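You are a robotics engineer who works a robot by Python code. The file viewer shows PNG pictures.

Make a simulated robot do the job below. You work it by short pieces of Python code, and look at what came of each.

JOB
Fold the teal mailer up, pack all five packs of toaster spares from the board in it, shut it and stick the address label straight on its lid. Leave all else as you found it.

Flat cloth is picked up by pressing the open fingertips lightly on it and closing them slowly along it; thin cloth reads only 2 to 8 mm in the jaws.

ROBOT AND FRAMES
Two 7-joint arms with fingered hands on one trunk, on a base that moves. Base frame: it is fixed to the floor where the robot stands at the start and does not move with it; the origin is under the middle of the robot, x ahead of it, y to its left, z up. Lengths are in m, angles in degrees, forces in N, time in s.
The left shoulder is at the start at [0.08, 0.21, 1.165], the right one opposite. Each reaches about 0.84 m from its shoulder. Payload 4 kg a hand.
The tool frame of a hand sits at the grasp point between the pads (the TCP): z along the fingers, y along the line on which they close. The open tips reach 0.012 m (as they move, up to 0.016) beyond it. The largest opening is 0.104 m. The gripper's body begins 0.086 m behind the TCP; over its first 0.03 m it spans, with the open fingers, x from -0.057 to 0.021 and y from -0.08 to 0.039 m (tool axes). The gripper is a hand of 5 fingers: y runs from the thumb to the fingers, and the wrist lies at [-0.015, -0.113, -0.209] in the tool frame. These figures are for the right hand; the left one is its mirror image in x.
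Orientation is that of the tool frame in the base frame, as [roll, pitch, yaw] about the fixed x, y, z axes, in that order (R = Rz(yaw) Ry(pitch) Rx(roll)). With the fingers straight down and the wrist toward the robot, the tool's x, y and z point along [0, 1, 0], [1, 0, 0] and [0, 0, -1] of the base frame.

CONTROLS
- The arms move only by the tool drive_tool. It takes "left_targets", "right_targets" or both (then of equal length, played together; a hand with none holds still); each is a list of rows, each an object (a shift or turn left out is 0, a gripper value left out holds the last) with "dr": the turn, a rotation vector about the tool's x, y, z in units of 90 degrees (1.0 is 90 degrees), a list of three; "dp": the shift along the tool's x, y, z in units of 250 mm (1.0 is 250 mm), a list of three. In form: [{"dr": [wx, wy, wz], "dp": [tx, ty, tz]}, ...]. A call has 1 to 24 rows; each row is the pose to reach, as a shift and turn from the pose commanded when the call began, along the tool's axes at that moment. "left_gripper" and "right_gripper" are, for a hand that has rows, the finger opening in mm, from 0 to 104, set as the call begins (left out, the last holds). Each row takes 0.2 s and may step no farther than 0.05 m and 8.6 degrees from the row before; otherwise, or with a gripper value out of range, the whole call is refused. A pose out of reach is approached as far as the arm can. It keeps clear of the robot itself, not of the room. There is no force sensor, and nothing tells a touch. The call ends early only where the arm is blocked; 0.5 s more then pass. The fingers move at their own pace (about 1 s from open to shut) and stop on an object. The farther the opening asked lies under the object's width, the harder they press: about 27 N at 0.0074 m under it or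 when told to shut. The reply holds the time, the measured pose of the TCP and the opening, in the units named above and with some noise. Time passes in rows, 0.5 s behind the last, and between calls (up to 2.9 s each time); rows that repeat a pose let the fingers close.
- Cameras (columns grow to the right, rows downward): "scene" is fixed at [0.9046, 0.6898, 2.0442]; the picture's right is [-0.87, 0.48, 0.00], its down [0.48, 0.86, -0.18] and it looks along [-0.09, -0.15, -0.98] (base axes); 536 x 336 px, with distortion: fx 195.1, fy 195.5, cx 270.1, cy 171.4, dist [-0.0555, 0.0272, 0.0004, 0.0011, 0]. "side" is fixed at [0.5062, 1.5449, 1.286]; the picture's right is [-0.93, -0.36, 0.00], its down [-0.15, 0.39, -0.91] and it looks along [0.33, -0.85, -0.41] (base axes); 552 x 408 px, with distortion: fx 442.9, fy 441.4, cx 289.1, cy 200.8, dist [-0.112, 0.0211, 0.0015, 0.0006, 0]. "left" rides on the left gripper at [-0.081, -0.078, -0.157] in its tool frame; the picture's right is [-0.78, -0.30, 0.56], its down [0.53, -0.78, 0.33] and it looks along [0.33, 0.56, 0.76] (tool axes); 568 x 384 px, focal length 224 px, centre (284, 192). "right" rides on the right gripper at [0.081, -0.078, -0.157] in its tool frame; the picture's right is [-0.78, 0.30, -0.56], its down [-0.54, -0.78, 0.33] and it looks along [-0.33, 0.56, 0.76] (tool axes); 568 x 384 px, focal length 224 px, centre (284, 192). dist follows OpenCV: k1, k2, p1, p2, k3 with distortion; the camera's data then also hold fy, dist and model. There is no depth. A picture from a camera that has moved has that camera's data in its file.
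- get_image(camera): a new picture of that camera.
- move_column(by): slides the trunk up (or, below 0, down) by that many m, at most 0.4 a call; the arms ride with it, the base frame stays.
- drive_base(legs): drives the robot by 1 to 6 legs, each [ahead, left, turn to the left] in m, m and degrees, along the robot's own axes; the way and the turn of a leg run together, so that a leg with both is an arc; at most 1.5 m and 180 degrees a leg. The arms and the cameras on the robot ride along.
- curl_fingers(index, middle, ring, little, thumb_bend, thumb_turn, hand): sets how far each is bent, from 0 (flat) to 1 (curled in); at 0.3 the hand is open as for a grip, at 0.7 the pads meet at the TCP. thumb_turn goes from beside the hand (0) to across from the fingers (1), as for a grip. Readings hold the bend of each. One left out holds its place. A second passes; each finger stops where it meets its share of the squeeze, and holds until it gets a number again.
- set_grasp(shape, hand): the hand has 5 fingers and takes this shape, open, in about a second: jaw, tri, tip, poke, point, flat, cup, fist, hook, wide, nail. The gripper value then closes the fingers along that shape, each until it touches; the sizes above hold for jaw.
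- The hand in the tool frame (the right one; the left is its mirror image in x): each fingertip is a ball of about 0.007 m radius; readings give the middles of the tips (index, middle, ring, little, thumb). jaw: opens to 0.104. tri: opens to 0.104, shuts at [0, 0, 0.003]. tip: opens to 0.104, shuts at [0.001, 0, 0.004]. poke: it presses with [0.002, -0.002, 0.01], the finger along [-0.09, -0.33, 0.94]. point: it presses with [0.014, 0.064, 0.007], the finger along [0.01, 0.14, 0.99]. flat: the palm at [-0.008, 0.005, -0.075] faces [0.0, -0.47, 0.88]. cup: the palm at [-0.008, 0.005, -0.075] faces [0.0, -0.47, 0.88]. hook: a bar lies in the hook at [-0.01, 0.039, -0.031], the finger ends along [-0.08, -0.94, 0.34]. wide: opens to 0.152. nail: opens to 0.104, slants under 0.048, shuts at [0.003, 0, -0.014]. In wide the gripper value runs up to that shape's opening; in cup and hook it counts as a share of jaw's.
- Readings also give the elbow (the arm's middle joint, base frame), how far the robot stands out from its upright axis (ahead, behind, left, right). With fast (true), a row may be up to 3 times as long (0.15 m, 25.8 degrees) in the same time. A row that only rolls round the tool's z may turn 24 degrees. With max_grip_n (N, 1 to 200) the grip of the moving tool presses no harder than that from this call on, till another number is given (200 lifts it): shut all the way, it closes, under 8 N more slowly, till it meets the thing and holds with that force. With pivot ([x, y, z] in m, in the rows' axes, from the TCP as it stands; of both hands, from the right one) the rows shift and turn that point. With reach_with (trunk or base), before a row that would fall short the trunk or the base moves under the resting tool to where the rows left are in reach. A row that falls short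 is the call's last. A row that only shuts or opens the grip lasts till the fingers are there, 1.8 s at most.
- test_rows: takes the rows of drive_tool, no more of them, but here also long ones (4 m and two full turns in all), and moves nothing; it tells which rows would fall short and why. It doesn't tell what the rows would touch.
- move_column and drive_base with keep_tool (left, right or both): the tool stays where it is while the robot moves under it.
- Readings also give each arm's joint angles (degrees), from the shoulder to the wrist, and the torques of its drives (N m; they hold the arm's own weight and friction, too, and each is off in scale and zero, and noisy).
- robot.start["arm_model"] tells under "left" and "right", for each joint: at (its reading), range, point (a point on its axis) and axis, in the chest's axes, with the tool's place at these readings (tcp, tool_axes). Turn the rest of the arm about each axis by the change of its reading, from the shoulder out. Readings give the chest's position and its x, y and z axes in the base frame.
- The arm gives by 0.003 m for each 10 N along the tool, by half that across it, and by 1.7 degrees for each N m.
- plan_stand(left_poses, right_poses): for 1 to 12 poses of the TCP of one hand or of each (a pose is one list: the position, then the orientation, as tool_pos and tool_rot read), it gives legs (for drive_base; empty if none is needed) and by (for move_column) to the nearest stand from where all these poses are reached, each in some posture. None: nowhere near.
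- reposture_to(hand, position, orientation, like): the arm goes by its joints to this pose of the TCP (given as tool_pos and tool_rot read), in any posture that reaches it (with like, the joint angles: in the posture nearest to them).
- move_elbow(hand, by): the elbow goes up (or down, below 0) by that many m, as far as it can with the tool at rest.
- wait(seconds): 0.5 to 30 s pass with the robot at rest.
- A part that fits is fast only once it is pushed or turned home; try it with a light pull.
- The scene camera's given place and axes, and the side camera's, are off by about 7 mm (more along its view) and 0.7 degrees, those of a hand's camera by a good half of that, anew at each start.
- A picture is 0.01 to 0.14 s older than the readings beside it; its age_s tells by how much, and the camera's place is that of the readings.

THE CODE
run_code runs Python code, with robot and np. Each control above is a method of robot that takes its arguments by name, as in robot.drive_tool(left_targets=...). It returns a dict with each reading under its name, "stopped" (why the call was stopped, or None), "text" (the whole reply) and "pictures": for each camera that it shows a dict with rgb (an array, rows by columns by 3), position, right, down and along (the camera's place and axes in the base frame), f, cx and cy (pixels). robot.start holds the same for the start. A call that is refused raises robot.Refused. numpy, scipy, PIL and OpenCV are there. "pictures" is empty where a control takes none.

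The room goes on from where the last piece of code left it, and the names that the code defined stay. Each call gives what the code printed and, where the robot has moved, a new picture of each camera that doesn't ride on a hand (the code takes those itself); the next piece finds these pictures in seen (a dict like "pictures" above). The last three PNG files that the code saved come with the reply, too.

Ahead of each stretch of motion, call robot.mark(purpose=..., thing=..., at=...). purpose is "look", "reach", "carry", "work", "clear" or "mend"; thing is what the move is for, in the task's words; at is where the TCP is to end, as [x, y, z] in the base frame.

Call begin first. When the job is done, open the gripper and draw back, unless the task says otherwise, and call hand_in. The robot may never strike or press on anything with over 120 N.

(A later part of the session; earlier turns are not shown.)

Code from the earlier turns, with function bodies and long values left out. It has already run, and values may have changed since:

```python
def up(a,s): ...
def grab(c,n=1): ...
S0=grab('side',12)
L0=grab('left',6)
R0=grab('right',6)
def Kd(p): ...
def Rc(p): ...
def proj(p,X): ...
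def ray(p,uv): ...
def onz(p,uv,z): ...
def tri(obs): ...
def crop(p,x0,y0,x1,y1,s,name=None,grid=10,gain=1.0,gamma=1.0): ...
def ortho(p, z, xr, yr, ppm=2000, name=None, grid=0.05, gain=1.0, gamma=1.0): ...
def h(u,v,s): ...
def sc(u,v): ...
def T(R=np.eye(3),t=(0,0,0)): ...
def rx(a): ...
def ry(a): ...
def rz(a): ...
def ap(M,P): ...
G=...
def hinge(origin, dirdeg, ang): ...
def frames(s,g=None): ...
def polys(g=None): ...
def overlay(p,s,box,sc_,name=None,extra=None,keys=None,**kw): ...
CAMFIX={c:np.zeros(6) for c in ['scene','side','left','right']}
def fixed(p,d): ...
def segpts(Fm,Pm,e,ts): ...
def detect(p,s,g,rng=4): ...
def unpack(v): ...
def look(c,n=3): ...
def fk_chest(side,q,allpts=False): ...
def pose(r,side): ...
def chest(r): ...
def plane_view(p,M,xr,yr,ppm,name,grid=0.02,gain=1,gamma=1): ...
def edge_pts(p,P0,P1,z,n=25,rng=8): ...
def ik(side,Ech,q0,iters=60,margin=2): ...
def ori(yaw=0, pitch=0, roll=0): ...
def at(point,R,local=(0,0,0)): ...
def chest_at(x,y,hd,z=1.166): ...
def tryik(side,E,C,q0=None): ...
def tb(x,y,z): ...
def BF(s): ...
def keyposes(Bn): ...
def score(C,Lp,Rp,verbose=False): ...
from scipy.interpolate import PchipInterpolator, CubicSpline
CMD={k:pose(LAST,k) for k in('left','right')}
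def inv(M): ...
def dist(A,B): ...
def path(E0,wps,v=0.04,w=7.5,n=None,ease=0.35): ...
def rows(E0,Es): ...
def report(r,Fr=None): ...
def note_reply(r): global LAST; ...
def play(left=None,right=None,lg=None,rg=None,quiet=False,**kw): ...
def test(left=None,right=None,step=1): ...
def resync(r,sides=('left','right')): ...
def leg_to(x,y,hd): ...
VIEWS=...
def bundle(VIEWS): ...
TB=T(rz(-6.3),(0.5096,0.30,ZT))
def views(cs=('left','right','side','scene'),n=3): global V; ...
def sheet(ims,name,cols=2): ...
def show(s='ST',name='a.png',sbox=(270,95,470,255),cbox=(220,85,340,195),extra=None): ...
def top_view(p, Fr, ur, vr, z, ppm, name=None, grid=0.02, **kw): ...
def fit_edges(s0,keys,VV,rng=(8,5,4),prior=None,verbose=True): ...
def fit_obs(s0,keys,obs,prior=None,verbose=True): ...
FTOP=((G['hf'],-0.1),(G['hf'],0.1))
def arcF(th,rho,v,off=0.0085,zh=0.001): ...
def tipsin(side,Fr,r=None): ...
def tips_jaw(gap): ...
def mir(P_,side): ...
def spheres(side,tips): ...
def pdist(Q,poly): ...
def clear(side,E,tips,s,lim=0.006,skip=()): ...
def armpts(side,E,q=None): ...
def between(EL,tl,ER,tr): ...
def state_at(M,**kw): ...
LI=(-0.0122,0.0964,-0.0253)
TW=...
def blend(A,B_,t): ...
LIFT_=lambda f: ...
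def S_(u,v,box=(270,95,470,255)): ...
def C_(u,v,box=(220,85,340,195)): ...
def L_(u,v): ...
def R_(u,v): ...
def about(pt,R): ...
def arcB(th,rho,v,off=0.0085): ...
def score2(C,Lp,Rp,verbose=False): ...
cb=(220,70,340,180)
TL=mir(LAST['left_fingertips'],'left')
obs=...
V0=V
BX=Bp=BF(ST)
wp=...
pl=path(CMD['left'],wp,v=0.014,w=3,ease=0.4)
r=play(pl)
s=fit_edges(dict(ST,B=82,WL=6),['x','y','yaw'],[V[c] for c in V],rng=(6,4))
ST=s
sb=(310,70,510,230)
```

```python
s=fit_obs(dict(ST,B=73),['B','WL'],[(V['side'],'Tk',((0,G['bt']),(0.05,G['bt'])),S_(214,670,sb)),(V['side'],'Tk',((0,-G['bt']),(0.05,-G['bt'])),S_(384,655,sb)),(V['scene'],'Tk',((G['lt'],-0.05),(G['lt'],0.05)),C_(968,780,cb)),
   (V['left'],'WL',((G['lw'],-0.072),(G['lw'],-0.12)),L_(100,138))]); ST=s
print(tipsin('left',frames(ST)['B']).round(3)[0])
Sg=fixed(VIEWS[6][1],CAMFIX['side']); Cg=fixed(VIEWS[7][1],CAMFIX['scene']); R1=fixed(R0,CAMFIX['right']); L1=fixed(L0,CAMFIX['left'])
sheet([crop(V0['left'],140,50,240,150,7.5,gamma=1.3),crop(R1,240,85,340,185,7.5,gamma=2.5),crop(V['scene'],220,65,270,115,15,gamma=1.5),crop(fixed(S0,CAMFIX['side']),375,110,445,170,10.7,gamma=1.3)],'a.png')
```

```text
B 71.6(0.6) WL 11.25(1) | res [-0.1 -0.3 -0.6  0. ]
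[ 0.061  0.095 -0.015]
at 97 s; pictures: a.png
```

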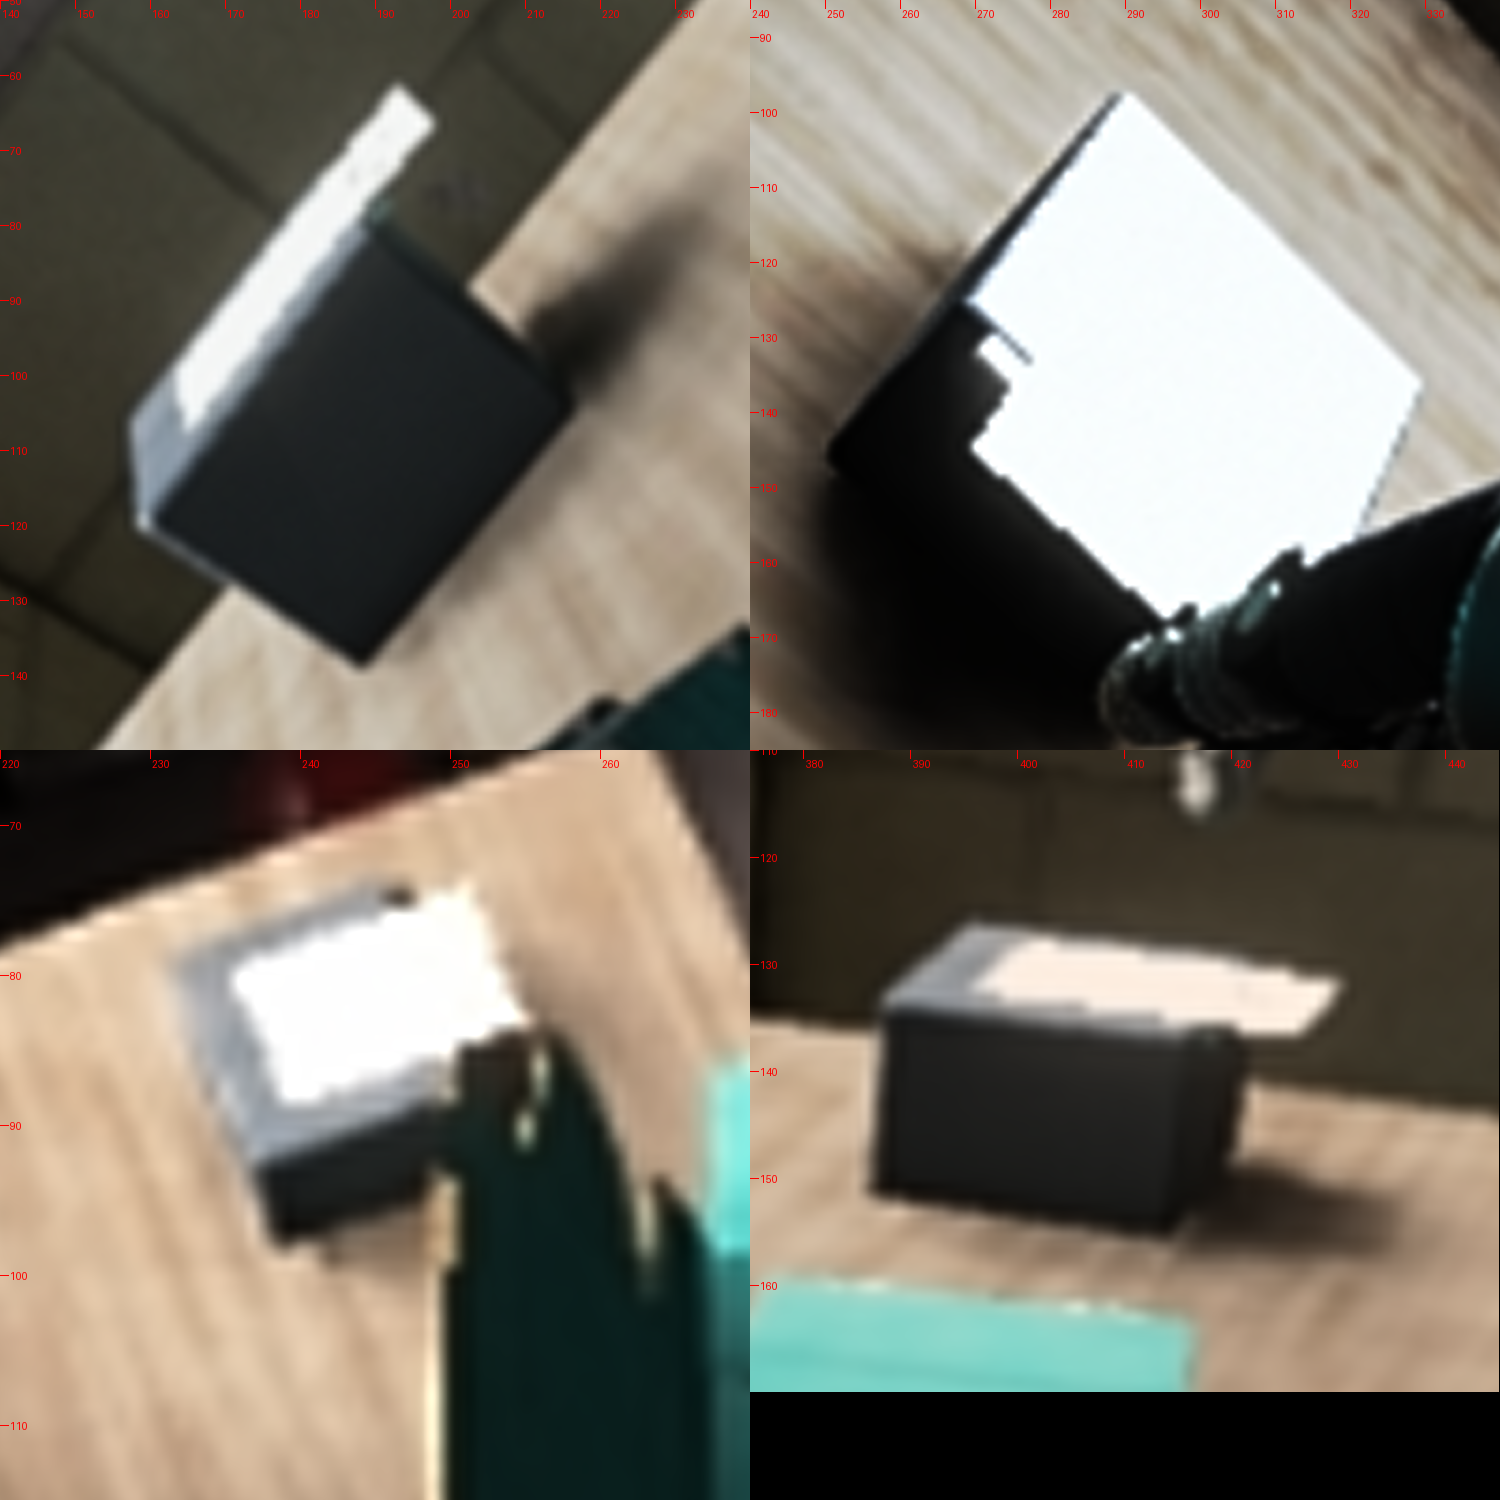

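```python
S1=fixed(S0,CAMFIX['side'])
a=lambda u,v:(V0['left'],(140+u/7.5,50+v/7.5)); b=lambda u,v:(R1,(240+(u-750)/7.5,85+v/7.5)); c=lambda u,v:(Cg,(220+u/15,65+(v-750)/15)); d=lambda u,v:(S1,(375+(u-750)/10.7,110+(v-750)/10.7))
DP={}
for k,ob in dict(bFL=[a(574,408),b(828,455),d(1172,1238)],bBL=[a(360,670),c(275,1248),d(868,1193)],tBL=[a(142,525),b(1122,92),c(247,1165),d(884,1002)],tBR=[a(130,425),b(1424,383),c(172,965),d(972,923)],
    lFL=[a(436,123),b(970,445),d(1303,1034)],lFR=[a(398,85),c(468,882),d(1342,980)],lBL=[a(190,428),c(282,1108),d(972,988)],lBR=[a(174,374),c(230,972),d(1030,940)]).items():
    X,e=tri(ob); DP[k]=X; print(k,X.round(4),ap(inv(TB),X).round(4),e)
Bn=TB@T(rz(21),(0.102,0.03,0))
g0=at((-0.0765-0.003,0.066,0.036),ori(8,2))
def about_grip(f,shift):
    p0=(Bp@g0)[:3,3]; p1=(Bn@g0)[:3,3]; yaw=ST['yaw']+(14.7-ST['yaw'])*f; p=p0+(p1-p0)*shift
    return T(t=p)@T(rz(yaw))@T(t=-g0[:3,3])
for f,sh in((0,0),(0.12,0.45),(0.35,0.8),(0.6,0.95),(1,1)):
    M=about_grip(f,sh); s=state_at(M); Fm=frames(s)
    E=M@at(arcB(78,0.058,0.108),ori(-88,12),LI)
    print(f,ap(inv(TB)@Fm['IR'],polys()['IR'][1:3])[:,:2].round(3).tolist(),armpts('left',E)[0].round(),armpts('right',M@g0)[0].round(),clear('left',E,TL,dict(s,B=77)))
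```

```text
bFL [ 0.6361 -0.0759  0.7603] [[ 1.670e-01 -3.597e-01 -2.000e-04]] [array([ 0. , -0.3]), array([-0.5,  0.6]), array([-0.4, -0.2])]
bBL [ 0.7431 -0.0891  0.7593] [[ 0.2748 -0.3612 -0.0012]] [array([-0.2,  0.2]), array([ 0., -0.]), array([0.1, 0. ])]
tBL [ 0.7437 -0.0884  0.8305] [[ 0.2753 -0.3603  0.07  ]] [array([-0.5,  0.1]), array([0.4, 0.3]), array([0.2, 0.1]), array([-0.1,  0. ])]
tBR [ 0.7299 -0.2014  0.8319] [[ 0.274  -0.4742  0.0714]] [array([ 0.2, -0.6]), array([-1. , -0.4]), array([-0.3, -0.3]), array([-0.2,  0.2])]
lFL [ 0.6001 -0.0917  0.8327] [[ 0.133  -0.3794  0.0722]] [array([-0.5, -0.7]), array([-0.5,  0.7]), array([-0.4,  0.1])]
lFR [ 0.5906 -0.1684  0.8335] [[ 0.1319 -0.4567  0.073 ]] [array([-0.1, -0.1]), array([-0.1,  0.1]), array([0.3, 0. ])]
lBL [ 0.7156 -0.1072  0.8324] [[ 0.2494 -0.3822  0.0719]] [array([-0.8,  0.6]), array([ 0.3, -0.3]), array([-0.1,  0.3])]
lBR [ 0.7068 -0.1812  0.8331] [[ 0.2488 -0.4566  0.0726]] [array([ 0.1, -0.3]), array([ 0.1, -0.1]), array([-0.5,  0.1])]
0 [[-0.09, -0.317], [0.045, -0.371]] [  17.   53.   -3.   29.   51.  -91. -100.] [-16.  15. -33.  99. -14. -80.  34.] BL/index2:-5 BL/index1:-5 B/index2:-2 B/indexT:-1 BL/indexT:6
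0.12 [[-0.074, -0.303], [0.065, -0.345]] [ 22.  43.  -2.  47.  50. -96. -95.] [-16.  13. -34. 102. -13. -79.  32.] BL/index2:-5 BL/index1:-5 B/index2:-2 B/indexT:-1 BL/indexT:6
0.35 [[-0.025, -0.296], [0.119, -0.313]] [ 28.  31.   1.  65.  49. -98. -88.] [-15.  11. -35. 103.  -8. -77.  22.] BL/index2:-5 BL/index1:-5 B/index2:-2 B/indexT:-1 BL/indexT:6
0.6 [[0.036, -0.289], [0.181, -0.279]] [ 32.  21.   4.  80.  48. -99. -83.] [-12.  11. -35. 104.   0. -74.   9.] BL/index2:-5 BL/index1:-5 B/index2:-2 B/indexT:-1 BL/indexT:6
1 [[0.136, -0.262], [0.272, -0.21]] [ 35.   5.  11.  98.  48. -95. -77.] [ -7.  12. -34. 102.  16. -74. -12.] BL/index2:-5 BL/index1:-5 B/index2:-2 B/indexT:-1 BL/indexT:6
at 97 s; pictures: none, as the robot has not moved
```

```python
robot.mark(purpose='mend',thing='teal mailer',at=(Bn@g0)[:3,3].tolist())
LE=at(arcB(79,0.058,0.104),ori(-92,10),LI)
pr=path(CMD['right'],[Bp@at((-0.0765,0.066,0.036),ori(14,2))],v=0.009)
pl=path(CMD['left'],[Bp@at(arcB(72,0.058,0.104),ori(-90,10),LI)],n=len(pr))
r=play(pl,pr,quiet=True); r=play(right=[CMD['right']],rg=0,quiet=True)
FS=((0.12,0.45),(0.35,0.8),(0.6,0.95),(0.8,1),(1,1))
pr=path(CMD['right'],[about_grip(f,sh)@at(g0[:3,3],ori(12*(1-f),2)) for f,sh in FS],n=15,ease=0.6)
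pl=path(CMD['left'],[about_grip(f,sh)@LE for f,sh in FS],n=15,ease=0.6)
# same timing for both hands
tt=np.arange(1,16)/15; tt=0.4*tt+0.6*tt*tt*(3-2*tt); shf=PchipInterpolator([0,0.12,0.35,0.6,0.8,1],[0,0.45,0.8,0.95,1,1])
pr=[about_grip(f,float(shf(f)))@at(g0[:3,3],ori(14*(1-f),2)) for f in tt]
pl=[about_grip(f,float(shf(f)))@at(arcB(72+8*min(1,f*6),0.058,0.104),ori(-91,10),LI) for f in tt]
BX=Bn; r=play(pl,pr)
views(); ST=state_at(Bn,B=78,F=86); ST['z']=0.762; cb=(235,95,345,205); show(cbox=cb,sbox=sb)
```

```text
reply: ["left joints allow a turn about the tool's z of: [10.0, -200.0]", "right joints allow a turn about the tool's z of: [170.0, -210.0]"]
reply: ["right joints allow a turn about the tool's z of: [170.0, -210.0]"]
reply: ["left joints allow a turn about the tool's z of: [160.0, -150.0]", "right joints allow a turn about the tool's z of: [90.0, -190.0]"]
left pos [0.1071 0.1941 0.0126] lag mm [-1.6 -0.3 -2.4] deg 0.8 gap 0.1381 q [36, 7, 8, 98, 46, -97, -77] tq [-0.69, 6.0, 0.53, 4.67, 1.22, -0.12, -0.14]
right pos [-0.0801  0.0667  0.037 ] lag mm [-0.6  0.7  1. ] deg 1.2 gap 0.0001 q [-11, 12, -34, 103, 10, -75, -2] tq [-0.43, 7.25, 0.94, 7.47, 0.06, 1.48, 0.25]
t 105.3 stopped None
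at 105 s; pictures: scene, side, a.png
```

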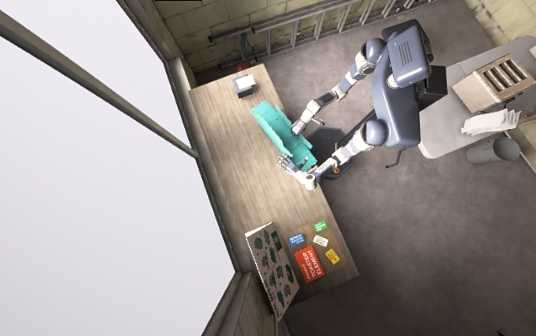

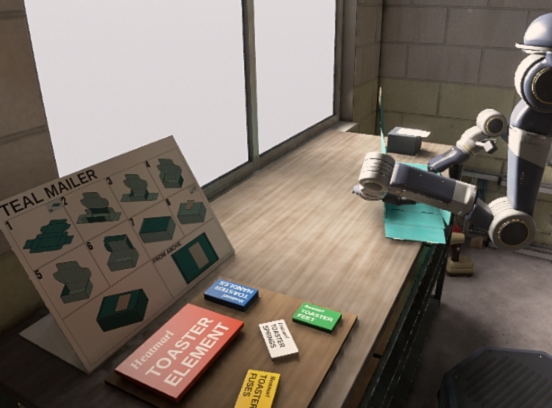

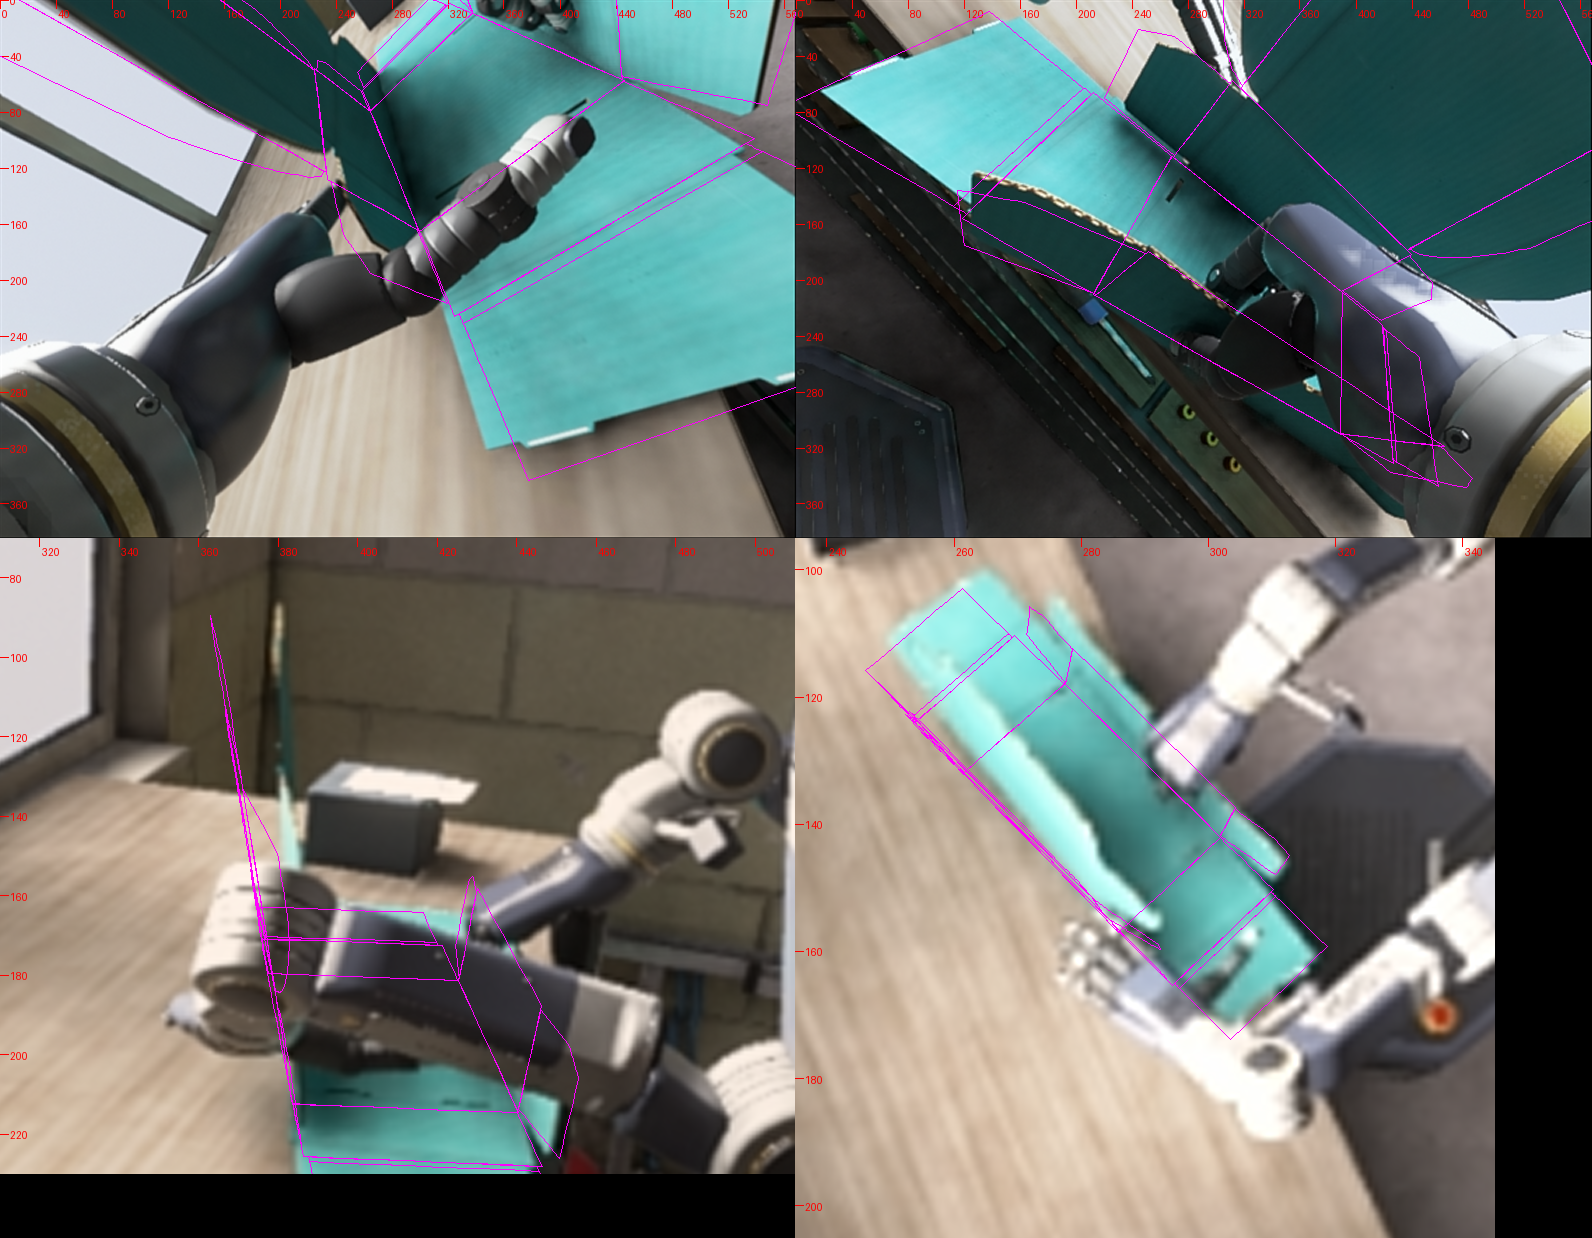

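```python
obs=[(V['right'],'IL',(G['hi'],G['ai']),R_(820,90)),(V['right'],'IL',(G['hi'],-G['ai']),R_(1015,15)),(V['left'],'IL',(G['hi'],-G['ai']),L_(486,449)),(V['scene'],'IR',(G['hi'],G['ai']),C_(886,636,cb)),(V['scene'],'IR',(G['hi'],-G['ai']),C_(983,567,cb)),
 (V['scene'],'IL',(G['hi'],G['ai']),C_(1316,954,cb)),(V['right'],'BL',(G['le'],-0.0603),R_(1156,44)),(V['right'],'FL',(G['le'],0.0603),R_(974,175)),(V['right'],'F',FTOP,R_(1200,290)),(V['left'],'base',(-G['a'],G['b']),L_(620,80)),
 (V['side'],'Tk',((G['lt'],-0.05),(G['lt'],0.05)),S_(279,610,sb)),(V['side'],'Tk',((0,G['bt']),(0.05,G['bt'])),S_(278,650,sb)),(V['right'],'base',(0.036,0.1145),R_(1176,191)),(V['left'],'FL',(G['le'],0.003),L_(750,112))]
s=fit_obs(dict(ST,yaw=10,B=86),['x','y','z','yaw','pitch','roll','B','F','FL','BL'],obs,prior={'BL':5,'FL':5}); ST=s; BX=Bp=BF(ST)
print(tipsin('left',frames(ST)['B']).round(3)[0]); print(tipsin('right',frames(ST)['F']).round(4)); print(ap(inv(TB)@frames(ST)['base'],polys()['base']).round(3),ap(inv(TB)@frames(ST)['IL'],polys()['IL']).round(3))
sb=(330,75,510,255); show(cbox=cb,sbox=sb)
```

```text
x 0.6064(0.001) y 0.3087(0.0006) z 0.7624(0.002) yaw 9.771(0.3) pitch -0.619(0.6) roll 0.7381(0.4) B 83.81(0.8) F 87.43(1) FL -9.654(0.9) BL 5.258(3) | res [-3.   0.6  4.5  0.5 -4.8  1.3 -0.7  1.1  0.2  0.5  0.1 -0.2  0.  -0.4
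 -0.4  1.1  1.8  0.8 -0.7  0.2  0.1 -1.2  3.4 -1.2  0. ]
[ 0.05   0.119 -0.006]
[[ 0.0323 -0.0744  0.0018]
 [ 0.0333 -0.0586  0.0023]
 [ 0.0354 -0.042   0.0028]
 [ 0.0467 -0.0262  0.0071]
 [ 0.0334 -0.0683 -0.0096]]
[[ 0.055 -0.119 -0.001]
 [ 0.202 -0.076  0.001]
 [ 0.135  0.157  0.004]
 [-0.012  0.115  0.003]] [[ 0.107  0.24   0.006]
 [ 0.086  0.313  0.008]
 [-0.053  0.273  0.007]
 [-0.032  0.2    0.005]]
at 105 s; pictures: a.png
```

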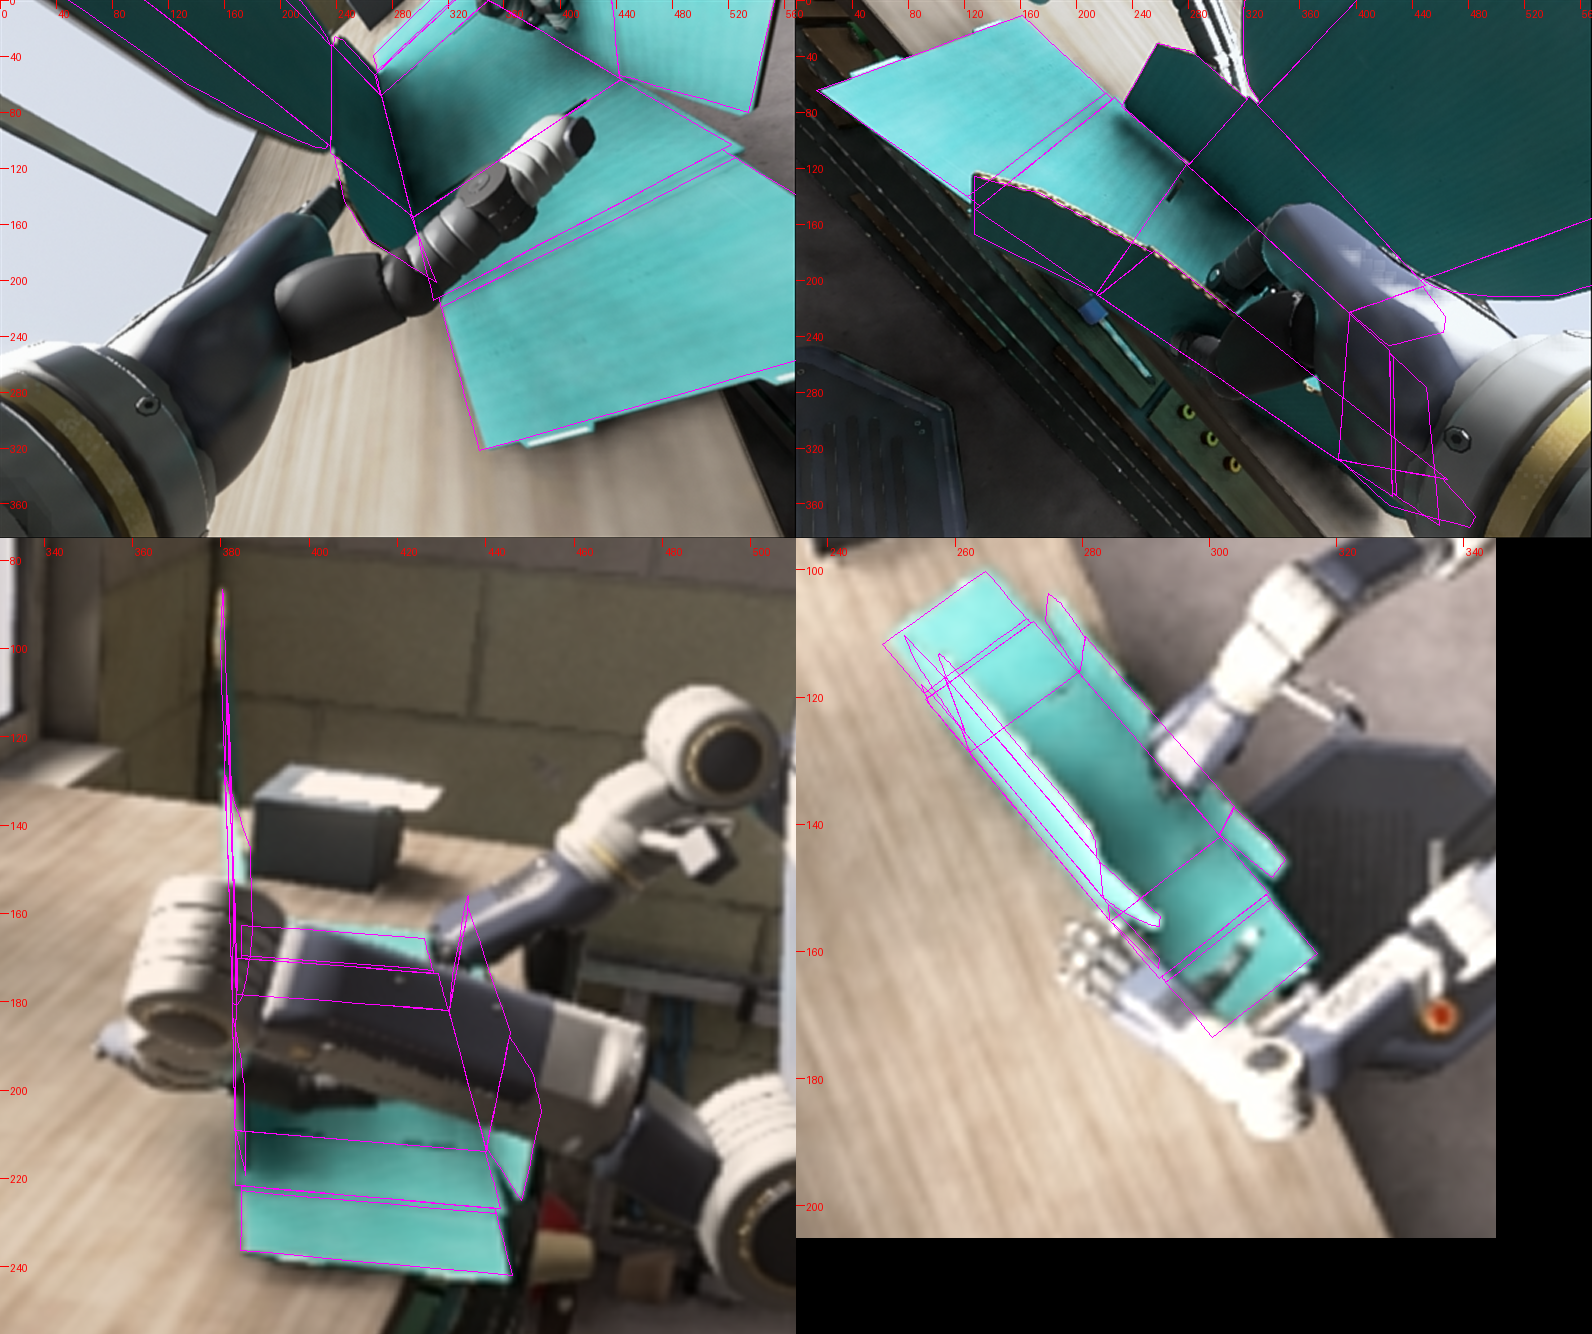

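```python
ST.update(pitch=0,roll=0,z=0.762)
RWM=(-0.011,0.082,-0.0133)
RS=at((-0.0765-0.0115,0.078,0.010),ori(0,22),RWM)
pr=path(CMD['right'],[Bp@at((-0.035,0.06,0.098),ori(2,12),RWM),Bp@at((-0.10,0.072,0.092),ori(0,20),RWM),Bp@at((-0.108,0.078,0.04),ori(0,22),RWM),Bp@RS],v=[0.03,0.03,0.025,0.015])
sF=dict(ST,F=86,B=72)
for E in pr[::2]: print(clear('right',E,TW,sF))
test(right=pr)
W3=[(72,0.064,0.085,-97,10),(95,0.062,0.080,-98,10),(112,0.064,0.078,-97,10),(128,0.066,0.078,-95,9),(142,0.067,0.078,-92,8),(156,0.067,0.078,-90,8)]
for th,rho,v,hd,pt in W3:
    E=Bp@at(arcB(th,rho,v),ori(hd,pt),LI); s=dict(ST,B=min(th,146),F=88)
    print(th,clear('left',E,TL,s,0.004),'|',clear('right',Bp@RS,TW,s,0.01),armpts('left',E)[0].round(),between(E,TL,Bp@RS,TW))
```

```text
right every row is in reach
right fingertips at the last pose, as now bent (base frame): [[0.435, 0.376, 0.726], [0.436, 0.359, 0.727], [0.437, 0.343, 0.728], [0.439, 0.327, 0.74], [0.424, 0.369, 0.723]]
72 WL/index1:-1 B/index2:-1 Lid/index2:-1 WL/index2:-1 B/indexT:0 B/index1:1 BL/index2:2 | F/middleT:3 F/ringT:3 F/indexT:4 table/ringT:5 base/middleT:6 base/indexT:7 base/ringT:7 [  33.   18.    5.   85.   46. -100.  -81.] L forearm - R camera 165 mm
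95 B/indexT:0 B/index2:2 | F/middleT:3 F/ringT:3 F/indexT:4 table/ringT:5 base/middleT:6 base/indexT:7 base/ringT:7 [  32.   15.    5.   90.   47. -101.  -79.] L forearm - R camera 154 mm
112 B/indexT:0 B/index2:3 | F/middleT:3 F/ringT:3 F/indexT:4 table/ringT:5 base/middleT:6 base/indexT:7 base/ringT:7 [  31.   11.    4.   95.   47. -100.  -77.] L indexT - R middleT 142 mm
128 B/indexT:0 B/index2:3 | F/middleT:3 F/ringT:3 F/indexT:4 table/ringT:5 base/middleT:6 base/indexT:7 base/ringT:7 [ 30.   6.   4. 100.  46. -98. -75.] L indexT - R middleT 124 mm
142 B/indexT:0 B/index2:4 | F/middleT:3 F/ringT:3 F/indexT:4 table/ringT:5 base/middleT:6 base/indexT:7 base/ringT:7 [ 30.   1.   3. 104.  44. -95. -73.] L indexT - R middleT 108 mm
156 B/index2:-8 B/indexT:-5 B/middleT:-3 Lid/index2:0 B/middle2:1 Lid/indexT:4 | F/middleT:3 F/ringT:3 F/indexT:4 table/ringT:5 base/middleT:6 base/indexT:7 base/ringT:7 [ 29.  -4.   3. 106.  44. -90. -73.] L indexT - R middleT 94 mm
at 105 s; pictures: scene, side
```

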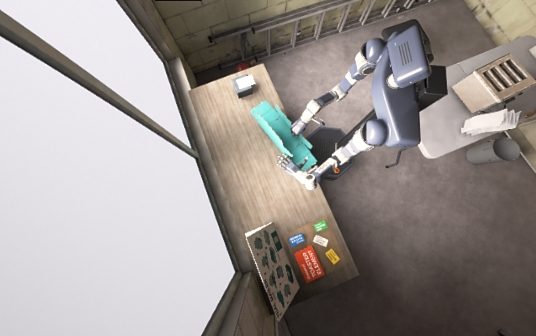

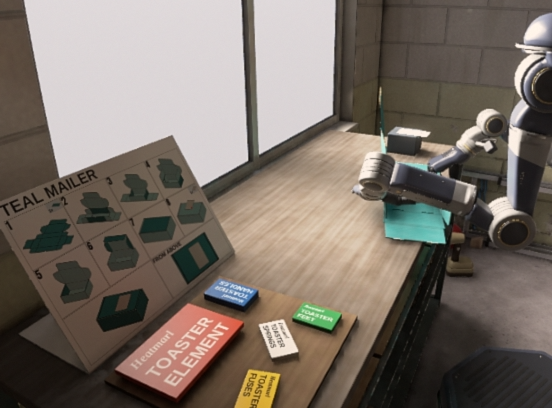

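```python
RS=at((-0.0765-0.011,0.078,0.0135),ori(0,22),RWM)
robot.mark(purpose='reach',thing='teal mailer front wall',at=(Bp@RS)[:3,3].tolist())
pl=path(CMD['left'],[Bp@at(arcB(66,0.060,0.10),ori(-95,10),LI),Bp@at(arcB(66,0.062,0.083),ori(-97,10),LI)],v=0.012)
r=play(pl,quiet=True)
r=robot.set_grasp(shape='wide',hand='right'); note_reply(r)
pr=path(CMD['right'],[Bp@at((-0.025,0.06,0.096),ori(2,12),RWM),Bp@at((-0.10,0.072,0.094),ori(0,20),RWM),Bp@at((-0.110,0.078,0.04),ori(0,22),RWM),Bp@T(t=(-0.004,0,0))@RS],v=[0.03,0.035,0.03,0.018])
r=play(right=pr); print(r['right_fingertips'])
views(); s=fit_edges(dict(ST,B=72,F=85),['x','y','yaw'],[V[c] for c in V],rng=(6,4)); ST=s; show(cbox=cb,sbox=sb)
```

```text
reply: ["left joints allow a turn about the tool's z of: [140.0, -170.0]"]
reply: ["right joints allow a turn about the tool's z of: [20.0, -140.0]"]
left pos [0.1325 0.1718 0.0108] lag mm [-0.1  0.4 -1.7] deg 0.8 gap 0.1419 q [33, 18, 5, 84, 46, -98, -82] tq [-0.34, 7.56, 1.08, 5.36, 1.1, -0.03, -0.13]
right pos [-0.1622  0.0894 -0.0294] lag mm [0.4 0.4 0.1] deg 1.0 gap 0.152 q [-14, -30, -19, 109, 15, -25, -28] tq [-0.87, -0.49, -0.49, 8.33, 0.37, 1.61, 0.15]
t 109.9 stopped None
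[[0.0059, 0.0824, -0.0141], [-0.0111, 0.0831, -0.0125], [-0.0283, 0.0831, -0.0174], [-0.0447, 0.0757, -0.0347], [-0.0002, -0.0835, -0.0158]]
[26, 8, 13, 39] x 0.6041(0.0004) y 0.3085(0.0007) yaw 7.677(0.1)
at 110 s; pictures: scene, side, a.png
```

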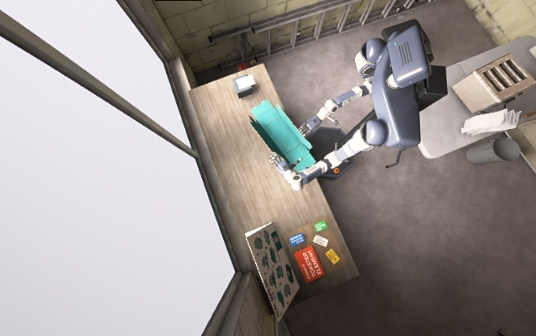

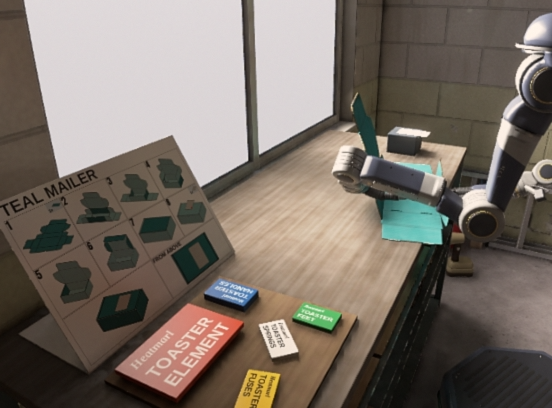

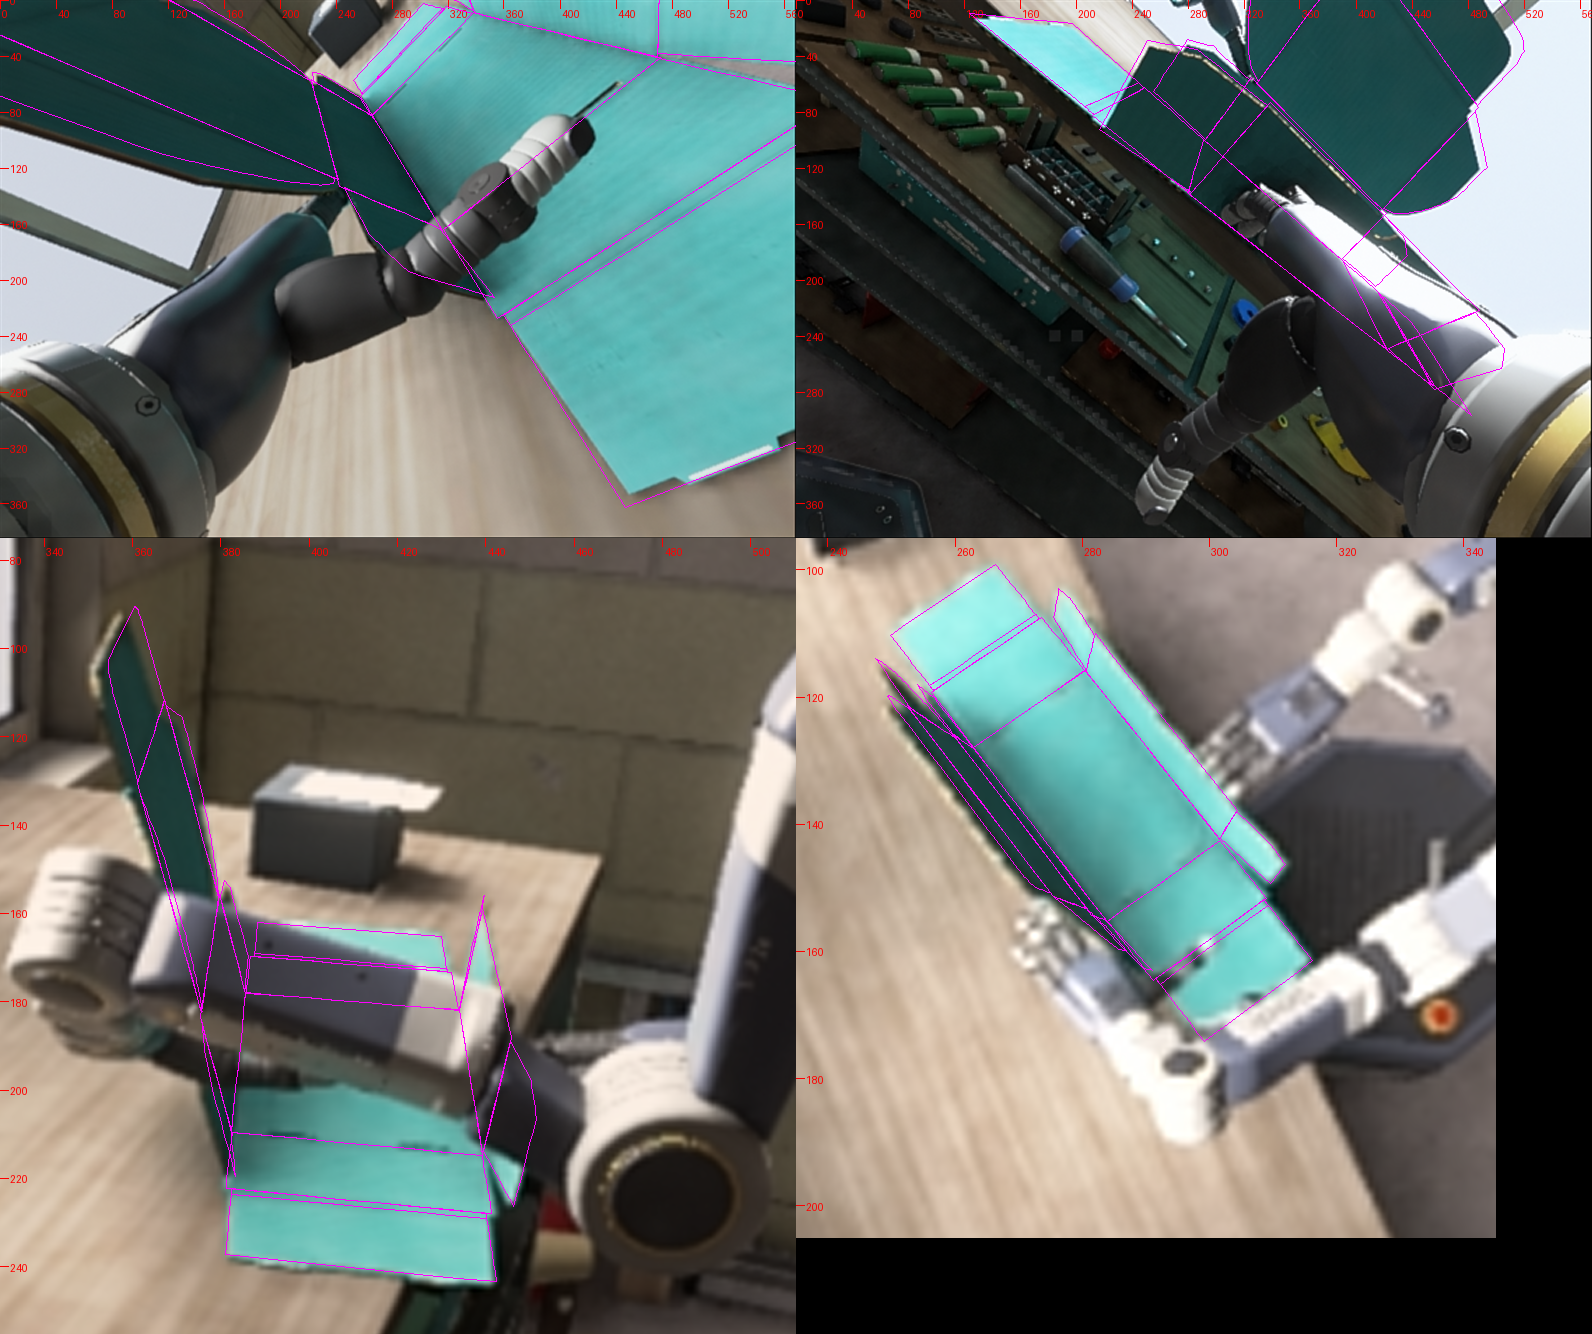

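```python
BX=Bp=BF(ST)
pr=path(CMD['right'],[Bp@RS],n=3)
W3=[(80,0.063,0.083,-97,10),(97,0.062,0.083,-98,10),(114,0.064,0.083,-97,10),(132,0.066,0.083,-95,9)]
pl=path(CMD['left'],[Bp@at(arcB(th,rho,v),ori(hd,pt),LI) for th,rho,v,hd,pt in W3],v=0.012,ease=0.4)
robot.mark(purpose='work',thing='teal mailer back wall',at=pl[-1][:3,3].tolist())
r=play(pl,pr)
views(); s=fit_edges(dict(ST,B=128,F=92),['x','y','yaw'],[V[c] for c in V],rng=(8,6,4)); ST=s
print(tipsin('left',frames(ST)['B']).round(3)[0],tipsin('right',BF(ST)).round(3)[:3]); show(cbox=cb,sbox=sb)
```

```text
reply: ["left joints allow a turn about the tool's z of: [160.0, -150.0]", "right joints allow a turn about the tool's z of: [20.0, -150.0]"]
left pos [0.058  0.171  0.0121] lag mm [-0.8 -1.9 -3.6] deg 0.7 gap 0.1472 q [30, 6, 4, 99, 46, -98, -77] tq [-0.96, 5.35, 0.39, 4.65, 1.11, -0.21, -0.27]
right pos [-0.1589  0.0895 -0.0284] lag mm [-0.3  0.5  1.1] deg 0.9 gap 0.152 q [-9, -30, -25, 108, 9, -24, -24] tq [-0.5, -0.09, -1.13, 8.55, 0.25, 1.74, 0.16]
t 111.8 stopped None
[19, 4, 8, 25] x 0.604(0.0004) y 0.3032(0.0002) yaw 5.897(0.1)
[ 0.07   0.081 -0.009] [[-0.09   0.098  0.015]
 [-0.086  0.082  0.015]
 [-0.089  0.064  0.018]]
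at 112 s; pictures: scene, side, a.png
```

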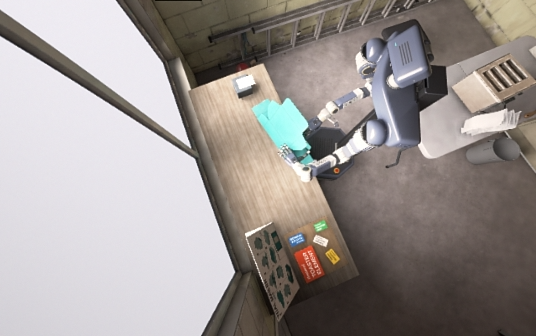

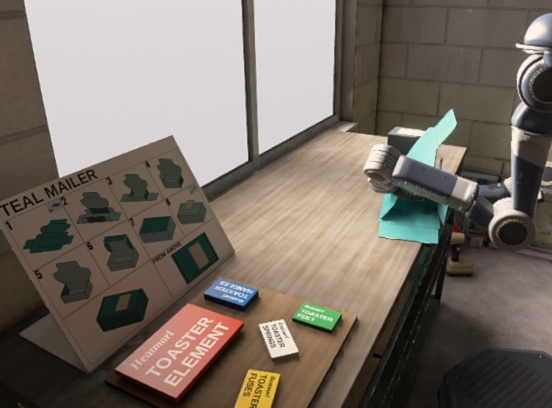

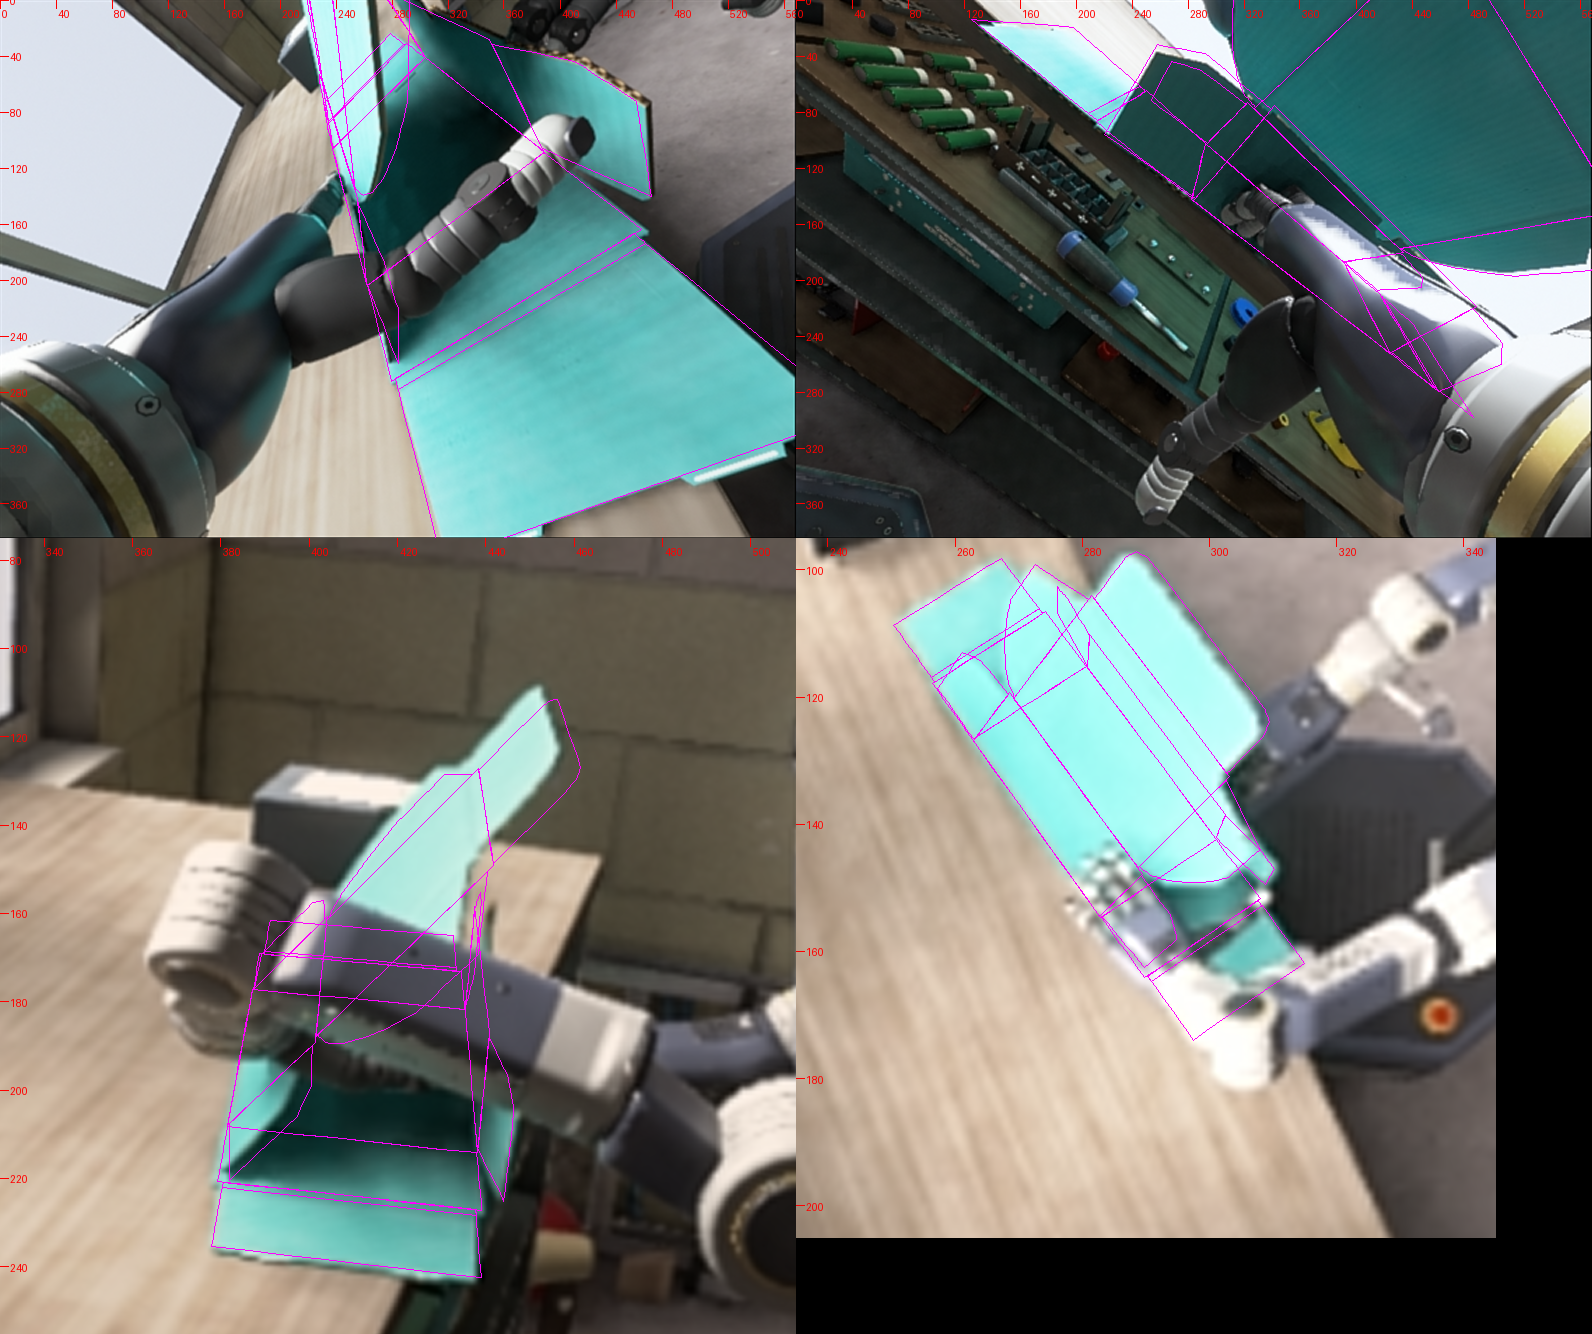

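```python
BX=Bp=BF(ST)
W3=[(146,0.062,0.086,-90,8),(161,0.062,0.086,-88,7)]
pl=path(CMD['left'],[Bp@at(arcB(th,rho,v),ori(hd,pt),LI) for th,rho,v,hd,pt in W3],v=0.009,ease=0.4)
robot.mark(purpose='work',thing='teal mailer back wall',at=pl[-1][:3,3].tolist())
r=play(pl); tB=r['time_s']
views(); s=fit_edges(dict(ST,B=143,F=92),['x','y','yaw','B'],[V[c] for c in V],rng=(8,6,4)); ST=s
print(tipsin('left',frames(ST)['B']).round(3)[:2],tipsin('right',BF(ST)).round(3)[:3]); show(cbox=cb,sbox=sb)
```

```text
reply: ["left joints allow a turn about the tool's z of: [190.0, -140.0]"]
left pos [ 0.0323  0.1768 -0.0039] lag mm [ 2.7 -2.1  3.7] deg 2.4 gap 0.1479 q [29, -2, 4, 104, 45, -90, -75] tq [-2.33, -1.93, -0.97, 1.58, -1.19, -1.87, -0.68]
right pos [-0.1606  0.0901 -0.0271] lag mm [0.  0.8 2.4] deg 1.0 gap 0.152 q [-9, -30, -25, 108, 9, -24, -24] tq [-0.47, -0.42, -0.84, 8.41, 0.24, 1.9, 0.18]
t 113.3 stopped None
[6, 12, 21, 40] x 0.6053(0.0004) y 0.3049(0.0003) yaw 6.786(0.1) B 141.6(0.07)
[[ 0.062  0.079 -0.005]
 [ 0.042  0.071 -0.006]] [[-0.089  0.098  0.016]
 [-0.087  0.081  0.016]
 [-0.088  0.065  0.019]]
at 114 s; pictures: scene, side, a.png
```

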